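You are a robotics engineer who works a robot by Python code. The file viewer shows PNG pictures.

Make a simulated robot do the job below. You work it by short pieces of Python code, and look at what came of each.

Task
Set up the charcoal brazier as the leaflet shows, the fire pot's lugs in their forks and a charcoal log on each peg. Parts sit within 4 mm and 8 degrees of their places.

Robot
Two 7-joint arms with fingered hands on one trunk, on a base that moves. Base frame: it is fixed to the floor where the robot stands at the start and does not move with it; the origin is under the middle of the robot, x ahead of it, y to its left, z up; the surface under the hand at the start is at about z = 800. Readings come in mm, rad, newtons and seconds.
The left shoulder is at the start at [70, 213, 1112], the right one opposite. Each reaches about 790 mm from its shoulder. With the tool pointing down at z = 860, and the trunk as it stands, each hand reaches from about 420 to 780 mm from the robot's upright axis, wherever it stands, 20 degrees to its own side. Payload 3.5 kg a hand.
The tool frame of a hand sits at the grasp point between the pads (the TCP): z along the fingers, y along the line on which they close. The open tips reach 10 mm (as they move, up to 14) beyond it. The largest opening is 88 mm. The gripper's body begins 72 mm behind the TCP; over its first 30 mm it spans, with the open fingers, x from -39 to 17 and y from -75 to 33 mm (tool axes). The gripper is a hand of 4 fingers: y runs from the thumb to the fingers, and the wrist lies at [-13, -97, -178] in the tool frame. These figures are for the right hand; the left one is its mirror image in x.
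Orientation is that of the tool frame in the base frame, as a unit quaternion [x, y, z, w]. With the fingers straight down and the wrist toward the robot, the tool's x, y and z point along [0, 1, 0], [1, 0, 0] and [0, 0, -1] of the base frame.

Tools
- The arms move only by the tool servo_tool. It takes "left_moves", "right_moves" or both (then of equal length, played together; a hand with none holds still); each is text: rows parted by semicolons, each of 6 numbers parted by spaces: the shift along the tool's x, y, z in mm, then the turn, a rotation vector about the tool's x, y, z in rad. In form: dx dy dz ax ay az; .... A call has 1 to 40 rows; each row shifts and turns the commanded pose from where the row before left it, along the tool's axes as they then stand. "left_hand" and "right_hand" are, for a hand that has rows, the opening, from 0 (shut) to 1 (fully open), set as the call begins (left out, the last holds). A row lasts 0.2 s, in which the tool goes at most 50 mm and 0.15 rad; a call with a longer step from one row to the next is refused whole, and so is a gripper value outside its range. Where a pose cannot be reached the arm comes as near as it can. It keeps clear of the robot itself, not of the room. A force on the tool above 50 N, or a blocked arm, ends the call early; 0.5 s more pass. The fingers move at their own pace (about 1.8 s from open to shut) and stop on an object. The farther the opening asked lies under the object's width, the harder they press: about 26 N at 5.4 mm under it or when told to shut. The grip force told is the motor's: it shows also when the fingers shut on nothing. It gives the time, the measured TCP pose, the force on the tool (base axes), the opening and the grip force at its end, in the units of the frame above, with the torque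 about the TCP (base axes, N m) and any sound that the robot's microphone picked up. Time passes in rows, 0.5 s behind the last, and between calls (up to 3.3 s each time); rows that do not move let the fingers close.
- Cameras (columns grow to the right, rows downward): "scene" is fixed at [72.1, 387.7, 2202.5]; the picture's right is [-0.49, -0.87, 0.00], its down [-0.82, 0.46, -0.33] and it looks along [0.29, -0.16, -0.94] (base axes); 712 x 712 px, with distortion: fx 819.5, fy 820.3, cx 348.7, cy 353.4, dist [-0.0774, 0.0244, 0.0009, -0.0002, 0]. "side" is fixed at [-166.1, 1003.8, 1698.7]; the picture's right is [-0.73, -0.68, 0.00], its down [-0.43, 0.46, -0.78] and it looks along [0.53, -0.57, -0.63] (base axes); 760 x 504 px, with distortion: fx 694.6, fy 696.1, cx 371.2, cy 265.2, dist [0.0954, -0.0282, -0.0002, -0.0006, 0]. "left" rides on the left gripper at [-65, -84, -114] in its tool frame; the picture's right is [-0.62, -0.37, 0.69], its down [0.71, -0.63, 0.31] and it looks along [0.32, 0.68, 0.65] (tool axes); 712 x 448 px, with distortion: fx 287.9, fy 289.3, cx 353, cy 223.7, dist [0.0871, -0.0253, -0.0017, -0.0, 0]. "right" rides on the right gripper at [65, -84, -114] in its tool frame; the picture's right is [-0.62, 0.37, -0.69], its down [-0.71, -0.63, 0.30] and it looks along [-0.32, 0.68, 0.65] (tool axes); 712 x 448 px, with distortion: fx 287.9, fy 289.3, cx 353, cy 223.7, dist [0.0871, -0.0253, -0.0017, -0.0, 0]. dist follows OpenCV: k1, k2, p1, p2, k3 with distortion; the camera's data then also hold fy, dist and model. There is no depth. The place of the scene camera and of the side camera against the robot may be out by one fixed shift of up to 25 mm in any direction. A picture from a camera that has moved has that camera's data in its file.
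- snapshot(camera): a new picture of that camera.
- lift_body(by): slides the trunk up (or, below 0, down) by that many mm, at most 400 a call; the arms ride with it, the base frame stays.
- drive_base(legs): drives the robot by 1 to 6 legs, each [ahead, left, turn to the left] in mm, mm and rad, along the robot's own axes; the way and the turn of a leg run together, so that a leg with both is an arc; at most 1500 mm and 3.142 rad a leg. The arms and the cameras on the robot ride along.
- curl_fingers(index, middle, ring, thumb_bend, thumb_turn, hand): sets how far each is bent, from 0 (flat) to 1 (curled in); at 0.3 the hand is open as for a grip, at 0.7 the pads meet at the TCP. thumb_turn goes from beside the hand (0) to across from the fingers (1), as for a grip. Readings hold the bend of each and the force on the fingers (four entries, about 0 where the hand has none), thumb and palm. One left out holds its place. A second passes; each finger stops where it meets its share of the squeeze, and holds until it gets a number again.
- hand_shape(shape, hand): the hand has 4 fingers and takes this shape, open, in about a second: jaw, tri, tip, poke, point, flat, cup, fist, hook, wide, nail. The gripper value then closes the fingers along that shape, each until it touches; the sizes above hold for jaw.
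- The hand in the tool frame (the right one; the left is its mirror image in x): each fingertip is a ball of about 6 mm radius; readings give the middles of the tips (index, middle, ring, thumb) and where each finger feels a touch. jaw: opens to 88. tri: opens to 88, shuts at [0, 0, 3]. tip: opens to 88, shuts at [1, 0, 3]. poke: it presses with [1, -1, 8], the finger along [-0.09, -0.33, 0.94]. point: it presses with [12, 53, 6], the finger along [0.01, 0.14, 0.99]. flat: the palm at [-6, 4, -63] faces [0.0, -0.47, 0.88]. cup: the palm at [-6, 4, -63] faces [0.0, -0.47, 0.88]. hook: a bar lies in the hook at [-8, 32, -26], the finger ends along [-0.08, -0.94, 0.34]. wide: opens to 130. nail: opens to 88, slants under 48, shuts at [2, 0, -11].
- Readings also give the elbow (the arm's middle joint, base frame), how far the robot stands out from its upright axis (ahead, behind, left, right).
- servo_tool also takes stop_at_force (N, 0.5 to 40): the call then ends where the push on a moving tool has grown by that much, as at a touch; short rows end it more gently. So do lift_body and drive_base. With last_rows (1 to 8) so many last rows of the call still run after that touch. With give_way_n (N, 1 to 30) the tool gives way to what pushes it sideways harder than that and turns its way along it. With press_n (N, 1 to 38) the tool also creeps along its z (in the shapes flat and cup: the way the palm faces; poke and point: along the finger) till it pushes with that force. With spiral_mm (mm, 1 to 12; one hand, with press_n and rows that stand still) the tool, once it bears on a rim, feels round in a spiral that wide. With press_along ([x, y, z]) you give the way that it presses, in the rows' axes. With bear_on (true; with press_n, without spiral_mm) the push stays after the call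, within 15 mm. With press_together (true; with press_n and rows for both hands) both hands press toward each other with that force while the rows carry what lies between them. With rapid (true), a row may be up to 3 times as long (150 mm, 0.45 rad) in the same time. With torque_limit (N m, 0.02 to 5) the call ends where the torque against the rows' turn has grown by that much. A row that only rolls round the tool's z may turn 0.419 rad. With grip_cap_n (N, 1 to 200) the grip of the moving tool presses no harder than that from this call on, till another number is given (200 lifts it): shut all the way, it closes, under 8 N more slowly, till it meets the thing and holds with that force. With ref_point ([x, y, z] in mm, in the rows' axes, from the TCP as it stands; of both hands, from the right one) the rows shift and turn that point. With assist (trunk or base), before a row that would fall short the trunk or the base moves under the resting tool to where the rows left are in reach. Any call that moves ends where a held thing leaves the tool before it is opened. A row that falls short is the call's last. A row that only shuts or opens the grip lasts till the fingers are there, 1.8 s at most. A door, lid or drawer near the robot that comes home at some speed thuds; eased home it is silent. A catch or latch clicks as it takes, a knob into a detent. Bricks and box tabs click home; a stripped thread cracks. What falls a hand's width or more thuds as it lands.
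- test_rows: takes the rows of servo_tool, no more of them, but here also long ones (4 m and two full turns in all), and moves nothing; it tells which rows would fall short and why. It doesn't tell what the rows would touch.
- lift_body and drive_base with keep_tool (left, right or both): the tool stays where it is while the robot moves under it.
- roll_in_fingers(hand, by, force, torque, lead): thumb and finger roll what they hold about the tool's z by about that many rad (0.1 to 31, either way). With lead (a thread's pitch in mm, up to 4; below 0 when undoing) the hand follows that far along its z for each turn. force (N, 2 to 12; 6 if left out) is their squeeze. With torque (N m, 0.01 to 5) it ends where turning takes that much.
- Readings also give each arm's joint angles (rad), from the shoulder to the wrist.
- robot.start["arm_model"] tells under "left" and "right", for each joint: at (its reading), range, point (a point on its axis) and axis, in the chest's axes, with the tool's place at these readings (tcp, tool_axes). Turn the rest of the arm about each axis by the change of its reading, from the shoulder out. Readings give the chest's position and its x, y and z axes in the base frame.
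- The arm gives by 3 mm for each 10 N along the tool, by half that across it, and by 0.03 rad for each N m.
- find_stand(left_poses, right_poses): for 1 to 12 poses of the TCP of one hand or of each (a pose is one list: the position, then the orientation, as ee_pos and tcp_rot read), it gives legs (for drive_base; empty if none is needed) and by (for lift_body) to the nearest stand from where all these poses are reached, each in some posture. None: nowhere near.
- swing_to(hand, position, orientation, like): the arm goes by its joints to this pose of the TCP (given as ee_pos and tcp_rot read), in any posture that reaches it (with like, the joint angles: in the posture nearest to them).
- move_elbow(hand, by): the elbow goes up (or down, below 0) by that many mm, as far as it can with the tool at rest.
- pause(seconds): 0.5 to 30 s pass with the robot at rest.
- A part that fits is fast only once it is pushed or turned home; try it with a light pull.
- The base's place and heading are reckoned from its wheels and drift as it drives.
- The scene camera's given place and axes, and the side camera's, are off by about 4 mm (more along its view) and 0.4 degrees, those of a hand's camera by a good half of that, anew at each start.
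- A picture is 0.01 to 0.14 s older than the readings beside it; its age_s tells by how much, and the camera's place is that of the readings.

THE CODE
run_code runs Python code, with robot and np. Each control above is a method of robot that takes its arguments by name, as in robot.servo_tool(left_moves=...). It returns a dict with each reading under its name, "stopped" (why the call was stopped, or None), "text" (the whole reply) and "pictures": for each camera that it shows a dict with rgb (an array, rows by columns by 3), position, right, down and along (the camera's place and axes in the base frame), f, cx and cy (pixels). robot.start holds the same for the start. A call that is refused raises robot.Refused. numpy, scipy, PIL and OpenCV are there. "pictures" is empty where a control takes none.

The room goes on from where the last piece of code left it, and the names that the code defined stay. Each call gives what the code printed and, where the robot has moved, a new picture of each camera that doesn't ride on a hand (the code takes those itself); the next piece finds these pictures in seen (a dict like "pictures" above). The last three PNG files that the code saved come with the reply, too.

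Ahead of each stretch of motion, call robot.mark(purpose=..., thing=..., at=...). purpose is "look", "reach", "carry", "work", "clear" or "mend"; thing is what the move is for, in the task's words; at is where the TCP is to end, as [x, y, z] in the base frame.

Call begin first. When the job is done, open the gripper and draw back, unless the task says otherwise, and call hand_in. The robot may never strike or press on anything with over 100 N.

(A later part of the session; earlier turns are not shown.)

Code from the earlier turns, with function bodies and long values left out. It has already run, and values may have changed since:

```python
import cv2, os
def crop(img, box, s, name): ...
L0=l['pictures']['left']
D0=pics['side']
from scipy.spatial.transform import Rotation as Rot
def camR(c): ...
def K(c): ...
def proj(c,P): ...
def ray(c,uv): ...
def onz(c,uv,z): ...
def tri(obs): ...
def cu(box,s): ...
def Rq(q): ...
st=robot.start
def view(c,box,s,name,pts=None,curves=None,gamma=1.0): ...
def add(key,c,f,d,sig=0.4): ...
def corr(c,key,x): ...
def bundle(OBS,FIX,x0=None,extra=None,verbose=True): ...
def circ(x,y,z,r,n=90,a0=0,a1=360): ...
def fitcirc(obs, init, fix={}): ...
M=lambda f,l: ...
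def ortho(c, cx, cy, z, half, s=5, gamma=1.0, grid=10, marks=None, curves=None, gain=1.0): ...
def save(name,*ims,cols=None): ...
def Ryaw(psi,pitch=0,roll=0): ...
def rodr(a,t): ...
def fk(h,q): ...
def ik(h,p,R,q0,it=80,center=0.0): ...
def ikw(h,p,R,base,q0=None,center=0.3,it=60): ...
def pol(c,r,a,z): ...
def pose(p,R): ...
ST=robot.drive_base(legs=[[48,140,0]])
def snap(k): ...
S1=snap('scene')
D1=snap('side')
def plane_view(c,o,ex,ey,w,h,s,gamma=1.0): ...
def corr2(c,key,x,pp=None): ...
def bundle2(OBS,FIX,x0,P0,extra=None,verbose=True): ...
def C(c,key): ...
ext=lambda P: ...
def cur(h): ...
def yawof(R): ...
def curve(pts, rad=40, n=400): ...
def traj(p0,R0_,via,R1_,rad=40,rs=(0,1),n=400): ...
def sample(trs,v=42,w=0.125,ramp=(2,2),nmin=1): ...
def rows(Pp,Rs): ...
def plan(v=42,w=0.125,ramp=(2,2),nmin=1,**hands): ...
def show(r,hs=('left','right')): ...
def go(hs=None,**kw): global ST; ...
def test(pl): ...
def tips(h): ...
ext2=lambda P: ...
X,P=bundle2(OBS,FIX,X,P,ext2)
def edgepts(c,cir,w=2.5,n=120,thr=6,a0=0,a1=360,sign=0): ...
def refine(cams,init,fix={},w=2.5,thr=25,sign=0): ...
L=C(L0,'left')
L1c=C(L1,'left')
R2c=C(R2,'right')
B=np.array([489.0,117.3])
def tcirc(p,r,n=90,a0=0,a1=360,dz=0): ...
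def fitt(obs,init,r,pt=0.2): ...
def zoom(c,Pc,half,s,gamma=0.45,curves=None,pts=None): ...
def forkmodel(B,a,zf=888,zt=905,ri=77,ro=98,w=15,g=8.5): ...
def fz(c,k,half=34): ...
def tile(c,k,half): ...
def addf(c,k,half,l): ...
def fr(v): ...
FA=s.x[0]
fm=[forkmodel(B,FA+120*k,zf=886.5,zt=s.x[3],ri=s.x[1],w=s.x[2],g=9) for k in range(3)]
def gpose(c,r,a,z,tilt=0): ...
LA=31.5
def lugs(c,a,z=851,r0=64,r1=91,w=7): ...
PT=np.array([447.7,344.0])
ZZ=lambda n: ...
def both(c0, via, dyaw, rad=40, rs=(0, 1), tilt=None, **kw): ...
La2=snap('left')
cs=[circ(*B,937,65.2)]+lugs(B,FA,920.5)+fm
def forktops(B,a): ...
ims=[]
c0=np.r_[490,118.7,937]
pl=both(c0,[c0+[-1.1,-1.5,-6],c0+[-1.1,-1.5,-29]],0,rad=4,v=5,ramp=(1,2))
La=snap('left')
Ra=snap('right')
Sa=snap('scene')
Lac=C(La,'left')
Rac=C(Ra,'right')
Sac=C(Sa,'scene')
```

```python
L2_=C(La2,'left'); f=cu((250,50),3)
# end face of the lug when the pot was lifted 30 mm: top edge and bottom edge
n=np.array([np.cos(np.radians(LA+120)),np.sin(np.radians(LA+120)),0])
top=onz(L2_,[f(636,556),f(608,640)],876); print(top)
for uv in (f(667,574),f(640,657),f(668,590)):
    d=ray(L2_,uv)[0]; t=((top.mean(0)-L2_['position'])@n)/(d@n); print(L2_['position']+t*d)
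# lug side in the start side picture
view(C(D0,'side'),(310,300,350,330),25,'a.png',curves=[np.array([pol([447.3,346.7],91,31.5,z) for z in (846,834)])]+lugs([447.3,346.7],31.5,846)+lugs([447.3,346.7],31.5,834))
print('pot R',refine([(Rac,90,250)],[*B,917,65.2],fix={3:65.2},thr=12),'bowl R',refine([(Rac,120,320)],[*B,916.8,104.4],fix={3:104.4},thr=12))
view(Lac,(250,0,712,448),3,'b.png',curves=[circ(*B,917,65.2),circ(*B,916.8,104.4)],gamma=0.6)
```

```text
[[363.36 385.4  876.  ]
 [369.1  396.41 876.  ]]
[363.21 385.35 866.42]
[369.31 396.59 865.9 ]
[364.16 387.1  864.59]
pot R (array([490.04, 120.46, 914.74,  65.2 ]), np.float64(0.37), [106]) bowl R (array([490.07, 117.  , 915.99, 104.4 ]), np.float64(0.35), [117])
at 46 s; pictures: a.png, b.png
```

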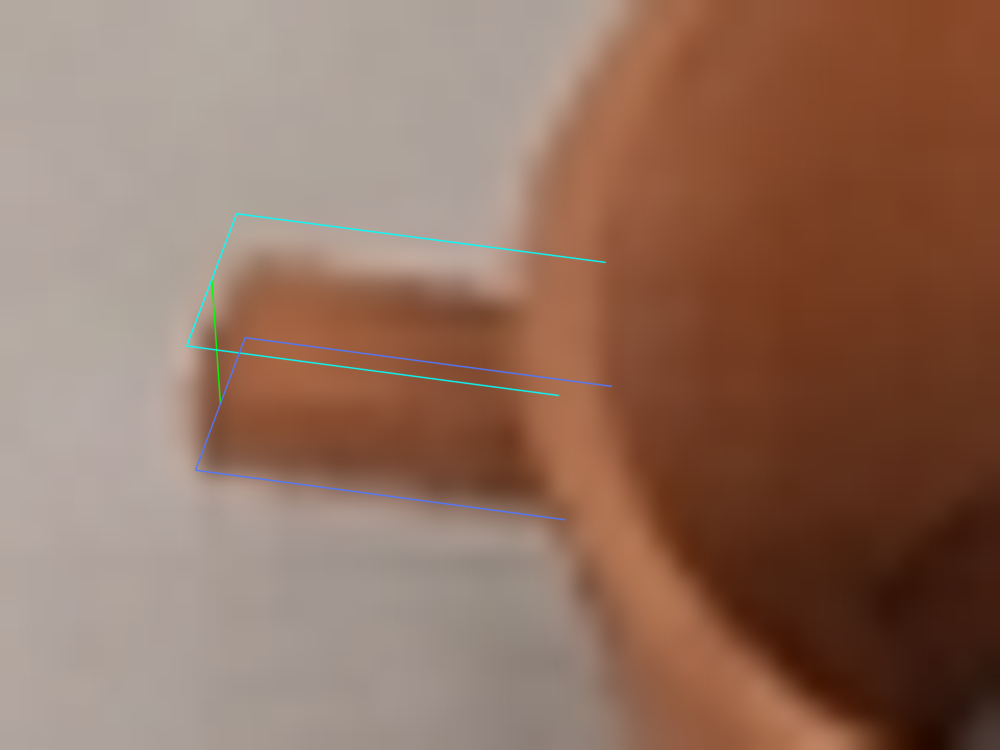

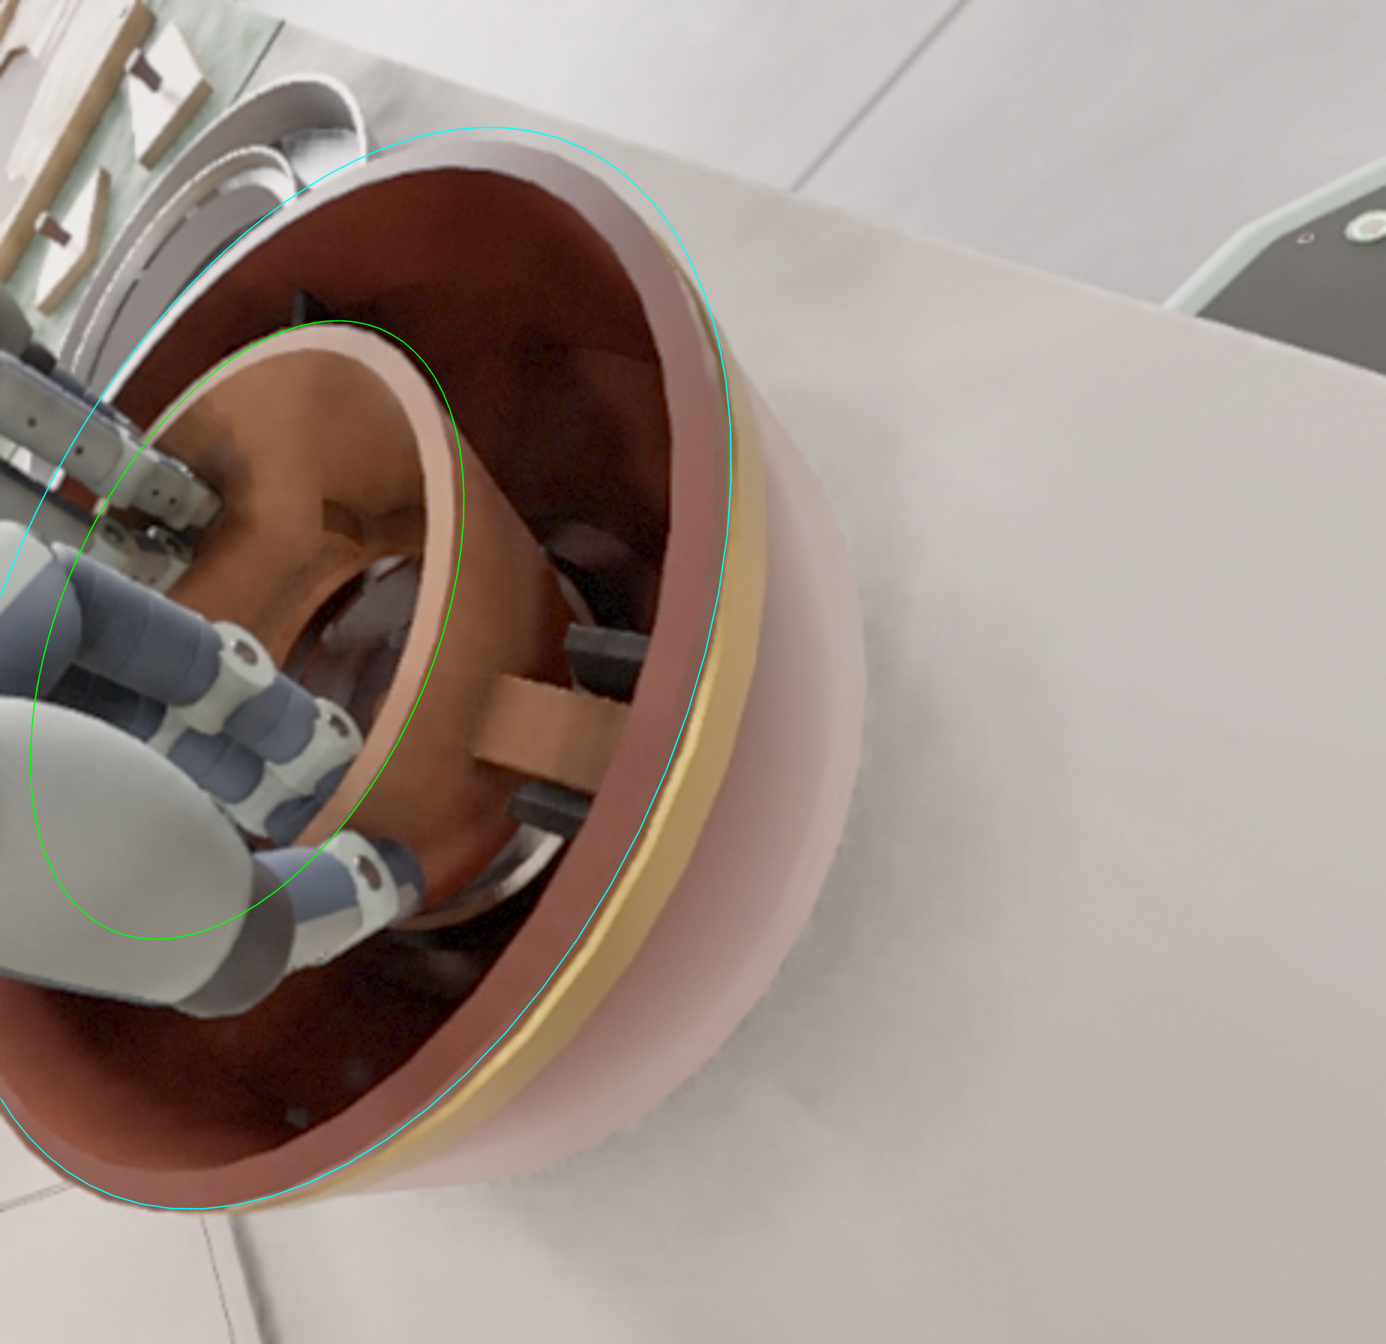

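```python
def toolcam(c,key,p,R):
    d=dict(corr(c,key,X)); d['position']=R.T@(d['position']-p)
    for a in('right','down','along'): d[a]=R.T@d[a]
    return d
TL_=toolcam(L0,'left',np.array(st['left_ee_pos']),Rq(st['left_tcp_rot']))
def onx(c,uv,x):
    d=ray(c,uv); return c['position']+d*((x-c['position'][0])/d[:,0])[:,None]
f=cu((280,170),5)
for nm,l in (('88',[(187,138),(293,176),(609,905)]),('35',[(205,158),(349,261),(534,763)]),('8',[(244,227),(397,345),(477,634)])):
    print(nm,onx(TL_,M(f,l[:1]),-14),onx(TL_,M(f,l[1:2]),-12.5),onx(TL_,M(f,l[2:]),-8))
# pegs of the grate
L5o=None
cams=[C(S1,'scene'),C(D1,'side'),L,L1c,R2c]
G=np.array([749.0,478.2]); GA=-4.5
def pegs(G,a,z0,h=32,r=26): return [np.array([pol(G,r,a+60+120*k,z0),pol(G,r,a+60+120*k,z0+h)]) for k in range(3)]
save('a.png',*[zoom(c,[*G,815],hf,250/hf,0.5,curves=pegs(G,GA,808.6)+[circ(*G,808.6,47.5)]) for c,hf in zip(cams,(40,34,34,34,25))],cols=3)
```

```text
88 [[-14.    37.22 -32.54]] [[-12.5   44.18 -12.79]] [[ -8.   -44.64 -17.09]]
35 [[-14.    34.48 -31.11]] [[-12.5   29.06 -11.04]] [[ -8.   -32.81 -17.43]]
8 [[-14.    23.08 -30.32]] [[-12.5   15.01 -10.97]] [[ -8.   -19.93 -16.09]]
at 46 s; pictures: z.png, a.png
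```

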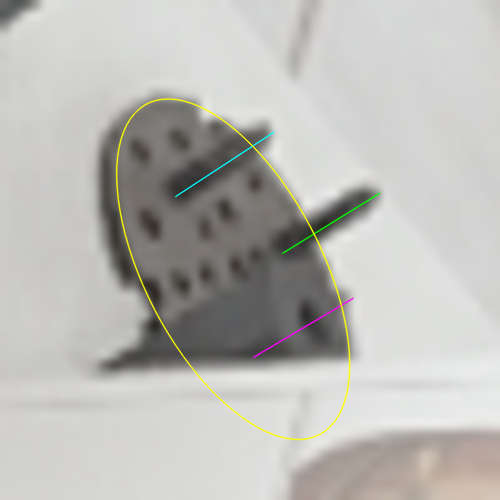

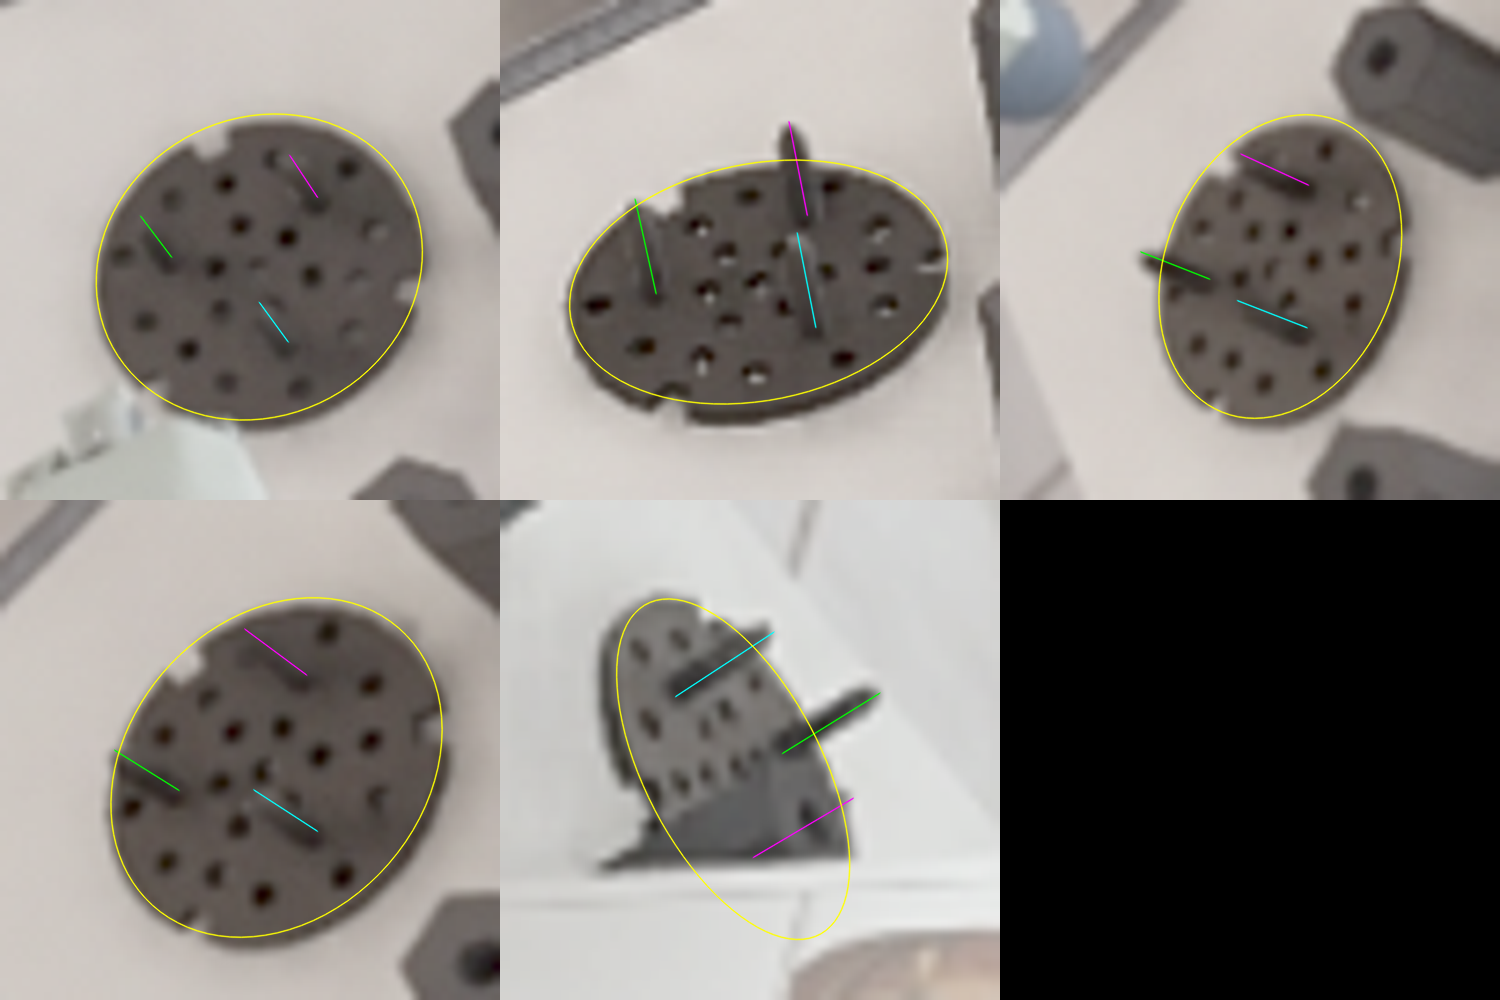

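```python
base=(51.5,141.5,0,1112)
G=np.array([747.0,479.0]); GA=-4.5
qL=np.array(ST['left_joint angles'])
def ggrip(G,th,side,z):
    # th: direction thumb peg -> finger peg; side=+1: the line lies toward tool +x of the centre
    mid=pol(G,13,th+90*side,z); R=Ryaw(th-8.5); return mid-R@np.array([4.6,0,0]),R
for th,side in ((-34.5,-1),(85.5,-1),(25.5,1),(-94.5,1)):
    for nm,c,z in (('table',G,818.6),('table hi',G,900),('pot',B,879),('pot hi',B,970)):
        p,R=ggrip(c,th,side,z); q,e,mg,Pj=ikw('left',p,R,base,q0=qL,it=100)
        print(th,nm,p,round(e,1),round(mg,2),q)
```

```text
-34.5 table [736.5  464.92 818.6 ] 15.8 0.0 [ 1.36  0.32  0.69  0.03 -0.01 -1.1  -1.27]
-34.5 table hi [736.5  464.92 900.  ] 0.0 0.41 [ 1.71  0.45  0.52  0.45 -0.04 -1.01 -1.16]
-34.5 pot [478.5  103.22 879.  ] 0.0 0.45 [ 2.23  0.1   0.8   2.06  0.4   0.28 -0.48]
-34.5 pot hi [478.5  103.22 970.  ] 0.0 0.44 [ 2.47  0.16  0.88  2.07  0.44  0.03 -0.4 ]
85.5 table [764.44 476.95 818.6 ] 34.7 0.08 [ 1.43  0.02 -0.67  0.12 -0.   -1.18  1.46]
85.5 table hi [764.44 476.95 900.  ] 23.6 0.1 [ 1.57  0.01 -0.65  0.14 -0.   -1.28  1.38]
85.5 pot [506.44 115.25 879.  ] 38.7 0.0 [ 2.05 -0.4   0.96  1.34  1.47 -0.47  1.26]
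85.5 pot hi [506.44 115.25 970.  ] 40.2 0.0 [ 2.32 -0.4   0.96  1.37  1.47 -0.68  1.16]
25.5 table [742.75 486.33 818.6 ] 0.0 0.67 [ 1.82  0.27  0.12  0.92  0.19 -0.24 -0.1 ]
25.5 table hi [742.75 486.33 900.  ] 0.0 0.65 [ 2.02  0.25  0.05  1.02  0.19 -0.34 -0.08]
25.5 pot [484.75 124.63 879.  ] 0.0 0.14 [ 2.23 -0.26  0.97  1.92  1.13  0.07  0.81]
25.5 pot hi [484.75 124.63 970.  ] 0.0 0.22 [ 2.5  -0.18  1.04  1.94  1.08 -0.17  0.71]
-94.5 table [755.48 479.01 818.6 ] 137.7 0.09 [ 1.4   0.38  0.68  0.13 -0.   -1.61 -2.1 ]
-94.5 table hi [755.48 479.01 900.  ] 133.3 0.07 [ 1.51  0.37  0.67  0.1  -0.   -1.73 -2.04]
-94.5 pot [497.48 117.31 879.  ] 0.0 0.49 [ 2.15  0.09  0.52  1.65 -0.21 -0.57 -1.45]
-94.5 pot hi [497.48 117.31 970.  ] 0.0 0.49 [ 2.37  0.09  0.49  1.66 -0.33 -0.72 -1.27]
at 46 s; pictures: none, as the robot has not moved
```

```python
pL0,RL0=cur('left'); pR0,RR0=cur('right')
pl=plan(v=30,ramp=(2,0),left=dict(via=[pL0+[0,0,30],pL0+[0,12,62]],R1_=RL0,rad=20),right=dict(via=[pR0+[0,0,30],pR0+[0,-12,62]],R1_=RR0,rad=20))
pl={k:ZZ(3)+'; '+v for k,v in pl.items()}
robot.mark(purpose='clear',thing='fire pot',at=list(pL0+[0,12,62]))
go(**pl,left_hand=0.25,right_hand=0.25,grip_cap_n=200)
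gp,RG_=ggrip(G,25.5,1,818.6)
pl=plan(v=42,w=0.14,ramp=(1,3),left=dict(via=[[560,400,975],gp+[0,0,110],gp+[0,0,48]],R1_=RG_,rad=[90,45],rs=(0,0.85)),right=dict(via=[[500,-55,1030]],R1_=Ryaw(80)))
test(pl)
La=snap('left'); Ra=snap('right'); Sa=snap('scene'); Lac=C(La,'left'); Rac=C(Ra,'right'); Sac=C(Sa,'scene')
view(Lac,(300,100,650,448),3.5,'a.png',curves=[circ(*B,916.8,65.2),circ(*B,916.8,104.4)],gamma=0.6)
save('c.png',ortho(Sac,*B,898,115,5,0.6,curves=lugs(B,FA)))
```

```text
t 49.4 stopped: None
  left [491.7 188.6 963.3] yaw -93.9 z-axis [-0. -0. -1.] F [-0.1, 0.5, -0.4] M [0.0, 0.02, 0.0] w 23.2 gf 0.0 ff [0.0, 0.1, 0.0, 0.1, 0.1, 0.1]
    tips [[-5.5, 17.4, 3.1], [8.5, 17.5, 3.3], [23.1, 18.0, -0.8], [0.1, -17.8, 2.1]] q [2.51, 0.112, 0.199, 1.847, -0.543, -0.592, -1.218]
  right [485.9  41.5 963.9] yaw 86.0 z-axis [-0. -0. -1.] F [-0.1, -0.2, 0.0] M [0.0, 0.02, -0.01] w 21.7 gf 0.1 ff [0.0, 0.0, 0.0, 0.0, 0.0, 0.1]
    tips [[4.3, 17.0, 2.7], [-9.2, 16.5, 4.7], [-23.7, 17.8, 0.5], [0.2, -18.2, 3.5]] q [2.477, 0.579, 0.548, 1.99, 0.157, -0.569, -1.484]
  > left joints allow a turn about the tool's z of: [2.443, -1.571]
  > right joints allow a turn about the tool's z of: [2.793, -2.094]
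18 rows: every row is in reach
left fingertips at the last pose, as now bent (base frame): [[763.0, 484.0, 864.0], [759.0, 497.0, 864.0], [756.0, 511.0, 867.0], [728.0, 479.0, 865.0]]
right fingertips at the last pose, as now bent (base frame): [[496.0, -35.0, 1027.0], [510.0, -38.0, 1026.0], [524.0, -39.0, 1030.0], [495.0, -70.0, 1027.0]]
at 49 s; pictures: scene, side, a.png, c.png
```

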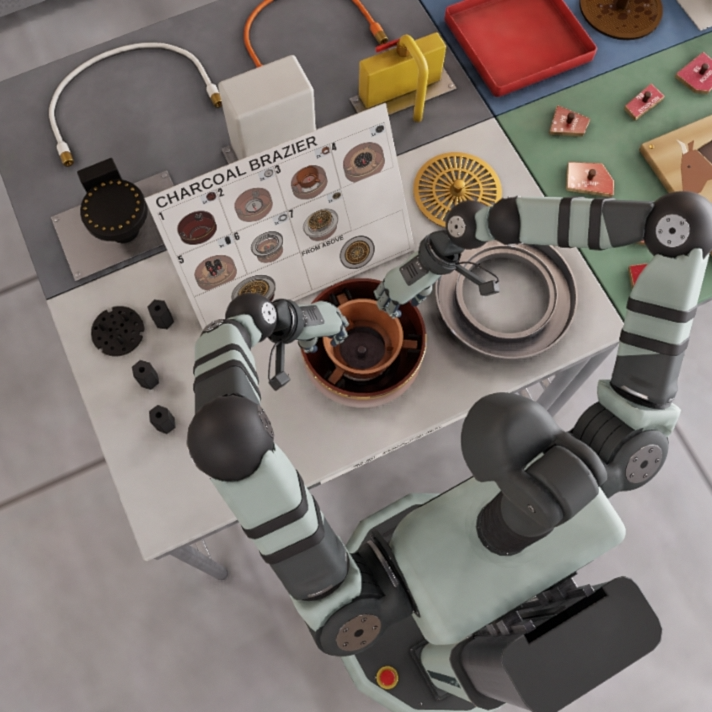

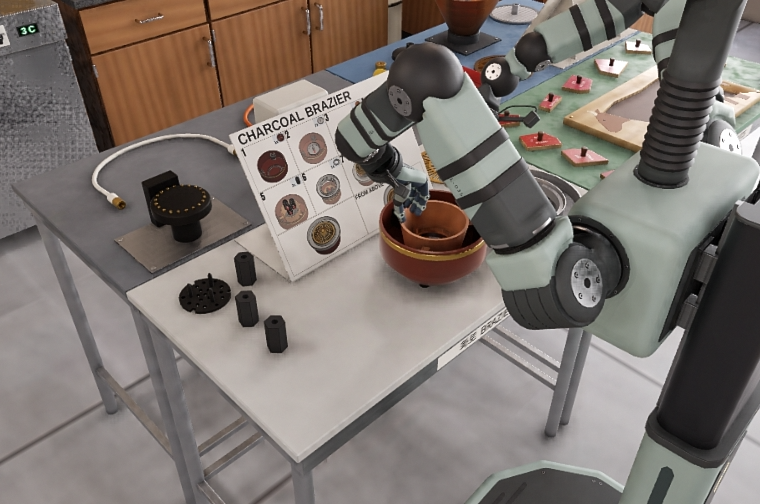

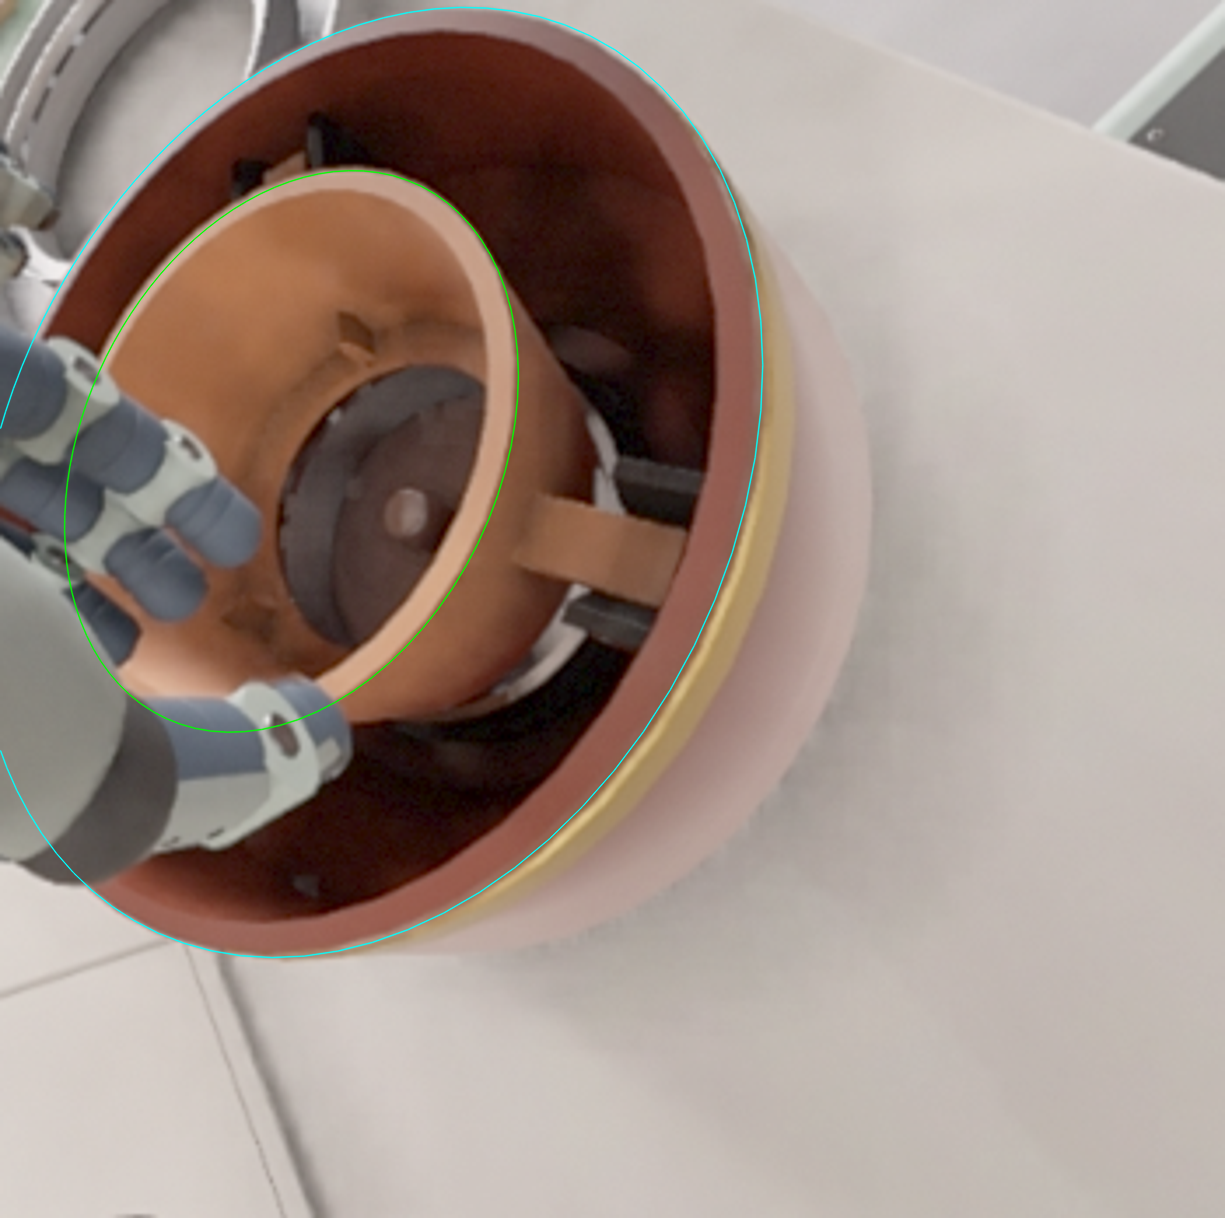

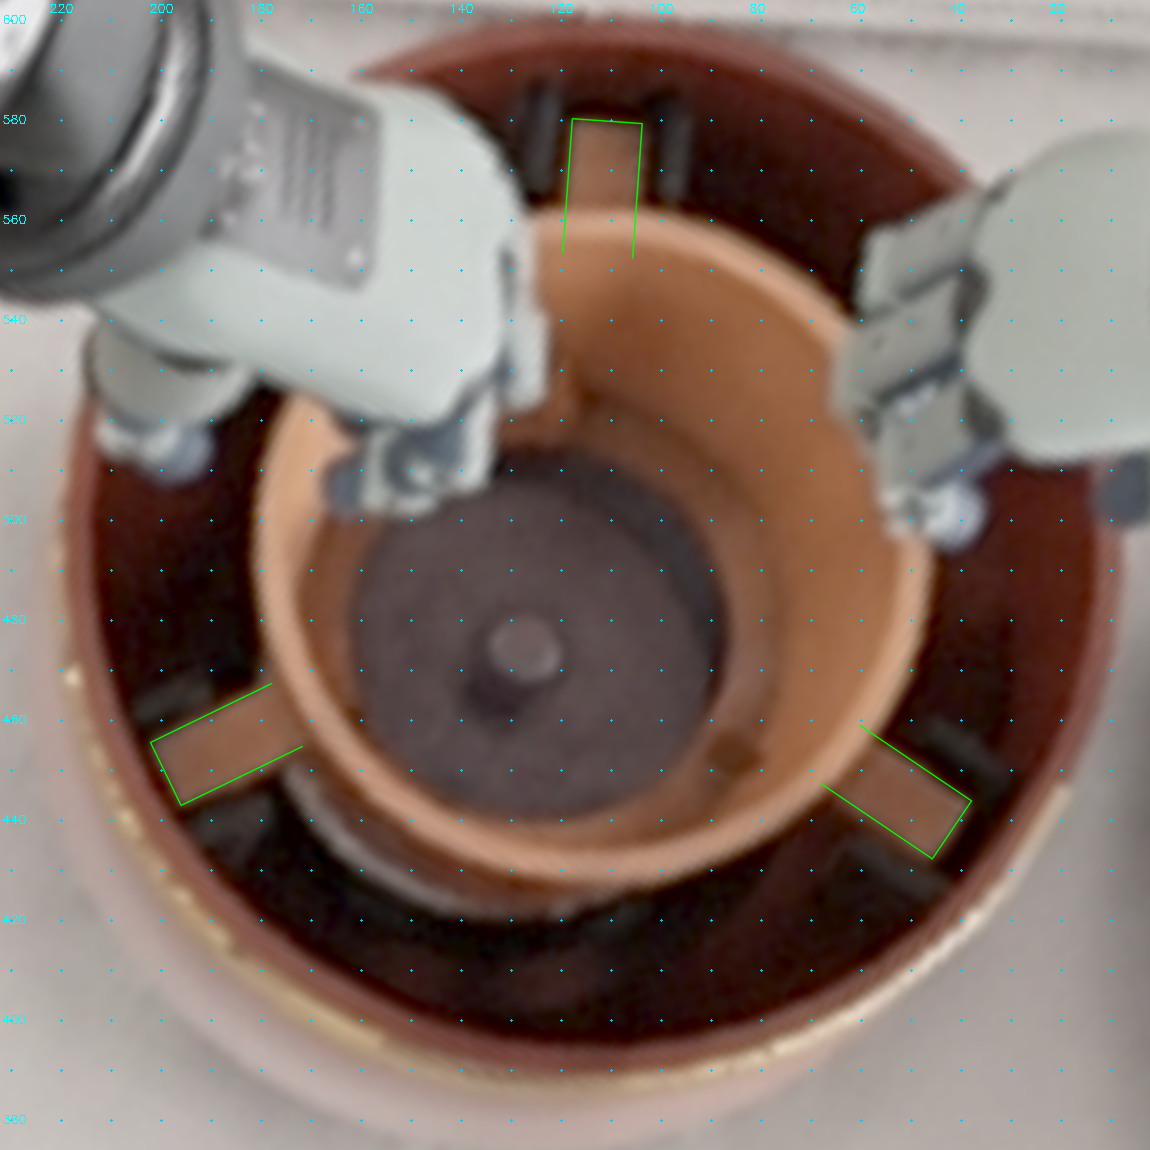

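```python
Lpot,Rpot,Spot=Lac,Rac,Sac
robot.mark(purpose='reach',thing='grate',at=list(gp))
go(**pl,left_hand=0.72); print(gp)
Lg=snap('left'); Rg=snap('right'); Lgc=C(Lg,'left'); Rgc=C(Rg,'right')
view(Lgc,(290,170,560,420),5,'a.png',curves=pegs(G,GA,808.6)+[circ(*G,808.6,47.5)],pts=tips('left'),gamma=0.55)
save('b.png',ortho(Lgc,*G,808.6,60,8,0.5,grid=5))
```

```text
t 53.5 stopped: None
  left [746.2 484.4 866.3] yaw 16.6 z-axis [-0.   -0.01 -1.  ] F [-0.7, 0.7, 0.2] M [-0.03, -0.01, 0.01] w 62.4 gf 0.0 ff [0.0, 0.1, 0.0, 0.0, 0.0, 0.1]
    tips [[-5.5, 38.3, 3.2], [8.6, 37.7, 3.8], [22.6, 37.8, 0.1], [-0.1, -37.6, 3.7]] q [1.962, 0.227, 0.009, 1.007, 0.127, -0.295, -0.026]
  right [ 499.1  -53.9 1030.6] yaw 80.1 z-axis [ 0.01  0.01 -1.  ] F [0.3, -0.6, -0.6] M [-0.03, -0.02, 0.02] w 21.7 gf 0.1 ff [0.1, 0.0, 0.0, 0.0, 0.1, 0.1]
    tips [[4.3, 17.0, 2.7], [-9.2, 16.5, 4.7], [-23.7, 17.8, 0.5], [0.2, -18.2, 3.5]] q [2.73, 0.735, 0.375, 1.894, 0.253, -0.831, -1.557]
  > left joints allow a turn about the tool's z of: [0.873, -0.873]
  > right joints allow a turn about the tool's z of: [3.491, -2.269]
[742.75 486.33 818.6 ]
at 53 s; pictures: scene, side, a.png, b.png
```

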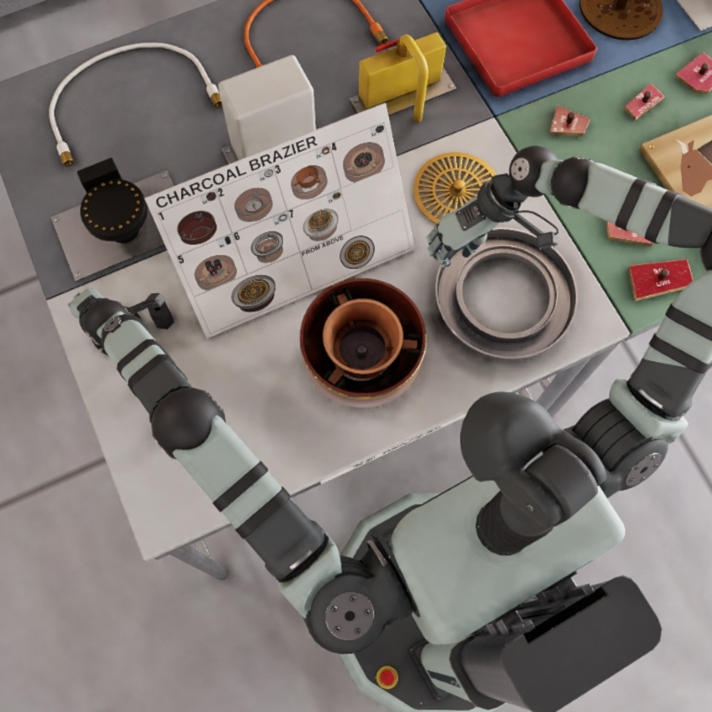

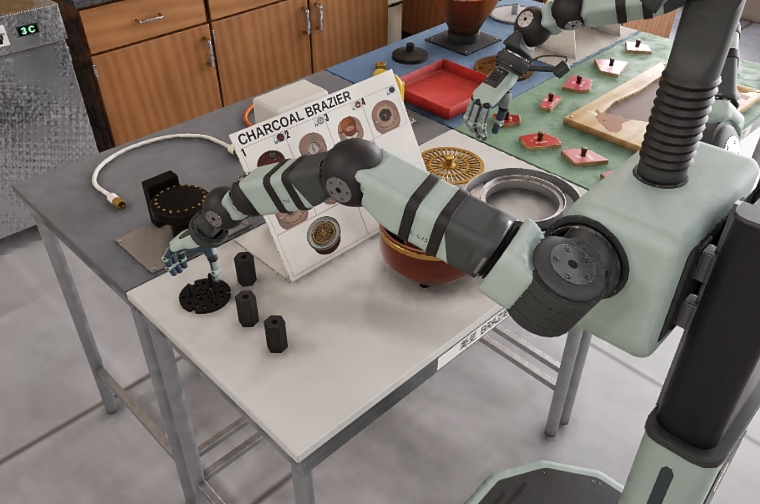

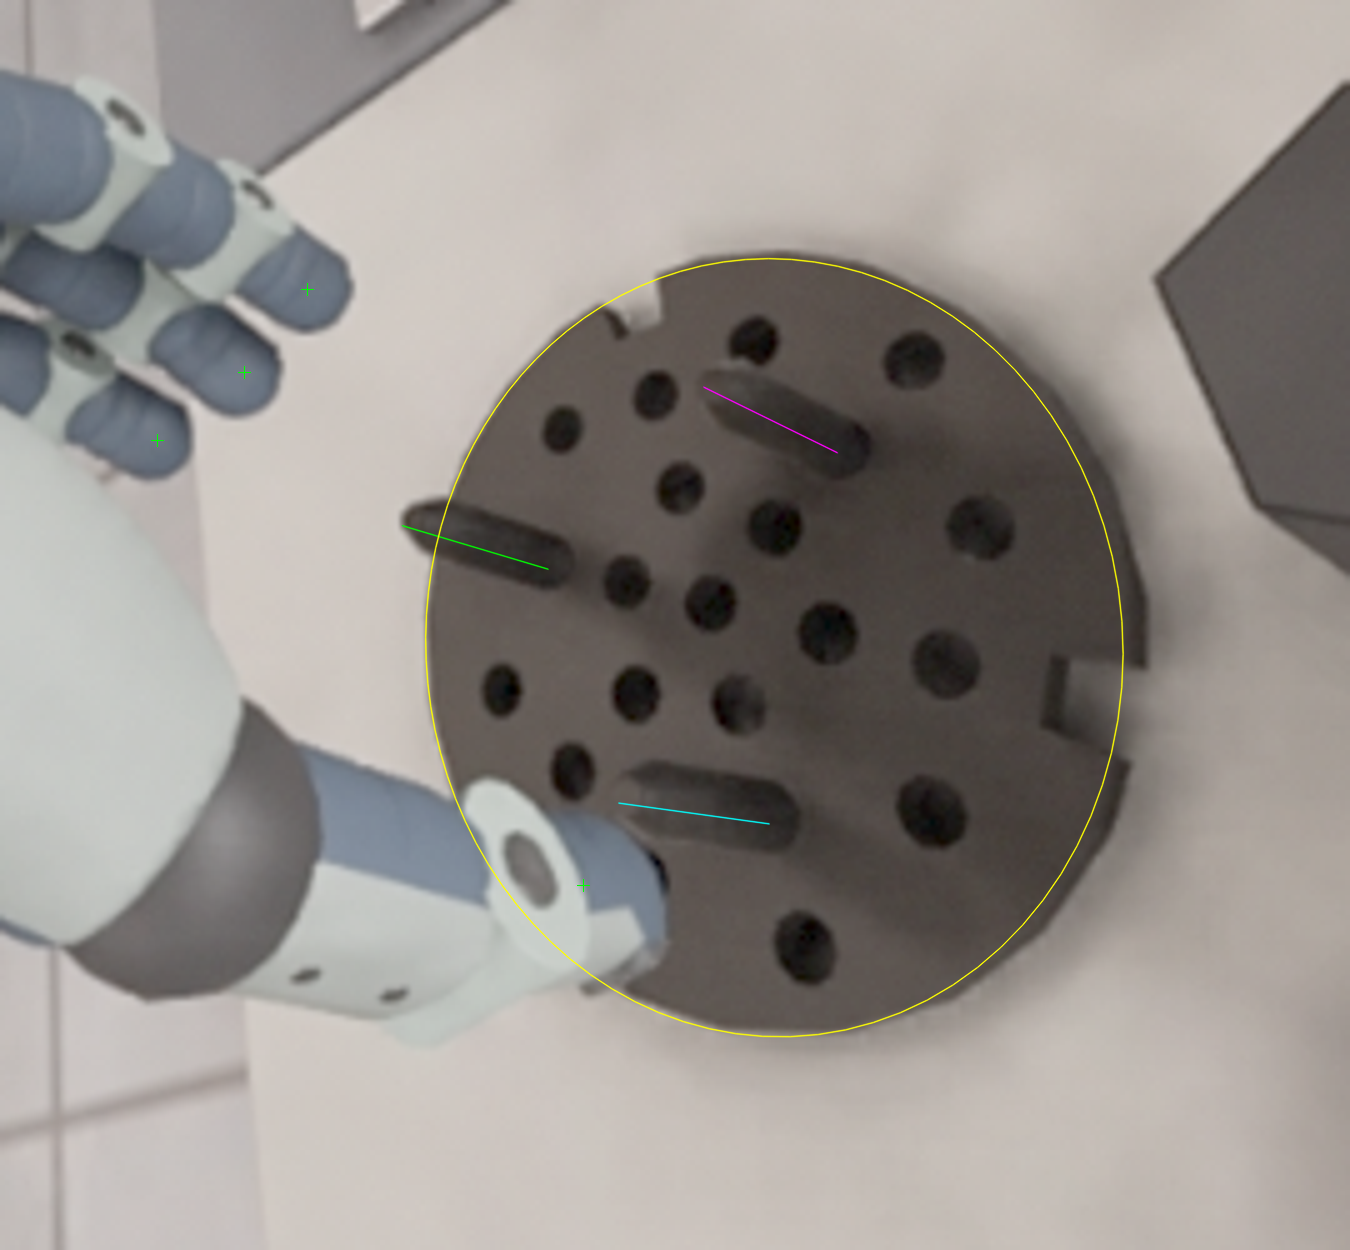

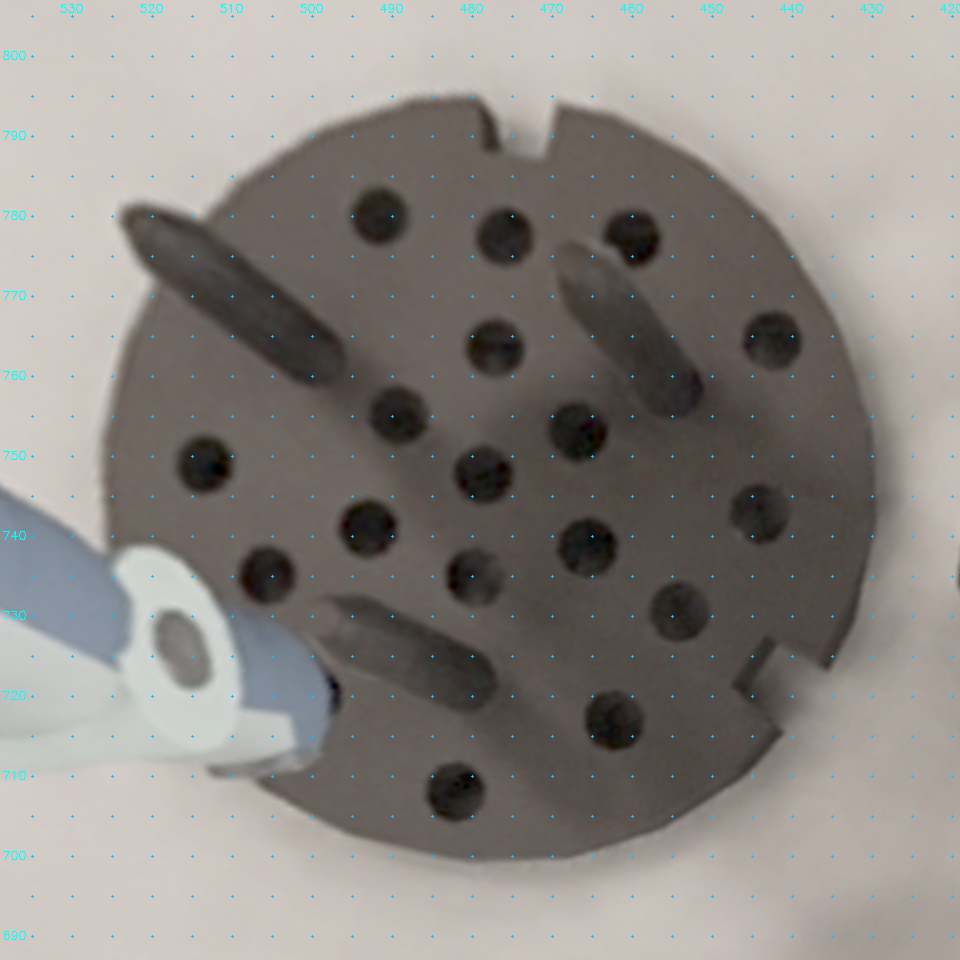

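```python
G=np.array([747.5,478.5]); GA=-5.4
# model of the holes, for later pose fits
def blobs(c,Pw,rad=5):
    g=cv2.GaussianBlur(c['rgb'].astype(np.float32).mean(2),(0,0),0.8); out=[]
    for u in proj(c,Pw):
        u=u.copy()
        for it in range(5):
            x0,y0=int(round(u[0])),int(round(u[1])); yy,xx=np.mgrid[y0-rad-2:y0+rad+3,x0-rad-2:x0+rad+3]
            p=g[np.clip(yy,0,g.shape[0]-1),np.clip(xx,0,g.shape[1]-1)]; m=(xx-u[0])**2+(yy-u[1])**2<=(rad+2)**2
            lo,hi=np.percentile(p[m],[5,90]); w=np.clip((hi-0.35*(hi-lo)-p)/(0.25*(hi-lo)+1e-6),0,1)*m
            u=np.array([(w*xx).sum(),(w*yy).sum()])/(w.sum()+1e-9)
        out.append(u)
    return np.array(out)
hp=[(380,216),(505,237),(633,238),(772,340),(494,347),(398,416),(577,432),(484,475),(205,465),(369,528),(587,547),(475,577),(268,576),(759,514),(679,612),(613,720),(456,792)]
Hw=np.array([[747+60-(v+.5)/8,479+60-(u+.5)/8,808.6] for u,v in hp])
Hw=onz(Lgc,blobs(Lgc,Hw,6),808.6)
HM=(Hw-np.r_[G,808.6])@Rot.from_euler('z',np.radians(GA)).as_matrix()
print(np.c_[np.hypot(HM[:,0],HM[:,1]),np.degrees(np.arctan2(HM[:,1],HM[:,0]))].T)
gp,RG_=ggrip(G,GA+30,1,819.5)
pl=plan(v=14,ramp=(1,3),left=dict(via=[gp+[0,0,28],gp],R1_=RG_,rad=12))
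robot.mark(purpose='reach',thing='grate',at=list(gp))
go(**pl); print(gp,yawof(RG_))
Lg2=snap('left'); Lg2c=C(Lg2,'left')
view(Lg2c,(290,170,560,420),5,'a.png',curves=pegs(G,GA,808.6)+[circ(*G,808.6,47.5)],pts=np.r_[tips('left'),Hw],gamma=0.55)
```

```text
[[  34.83   29.98   35.15   39.9    15.99   13.28   13.09    0.08   34.87   15.8    15.8    12.71   29.85   34.76   29.83   34.87   39.76]
 [  27.3     0.18  -27.    -59.47    0.34   61.24  -59.95  -94.39   93.23  120.08 -119.12 -179.35  120.15  -92.51 -119.58 -146.77 -179.73]]
t 55.3 stopped: None
  left [743.  486.4 819.7] yaw 16.1 z-axis [-0.    0.01 -1.  ] F [0.2, -0.2, 0.1] M [0.0, -0.03, 0.01] w 62.4 gf 0.0 ff [0.0, 0.0, 0.0, 0.0, 0.1, 0.1]
    tips [[-5.5, 38.3, 3.2], [8.6, 37.7, 3.8], [22.6, 37.8, 0.1], [-0.1, -37.6, 3.7]] q [1.857, 0.23, 0.014, 0.972, 0.106, -0.225, -0.026]
  > left joints allow a turn about the tool's z of: [0.698, -0.873]
[743.36 485.9  819.5 ] 16.100000000000005
at 55 s; pictures: scene, side, a.png
```

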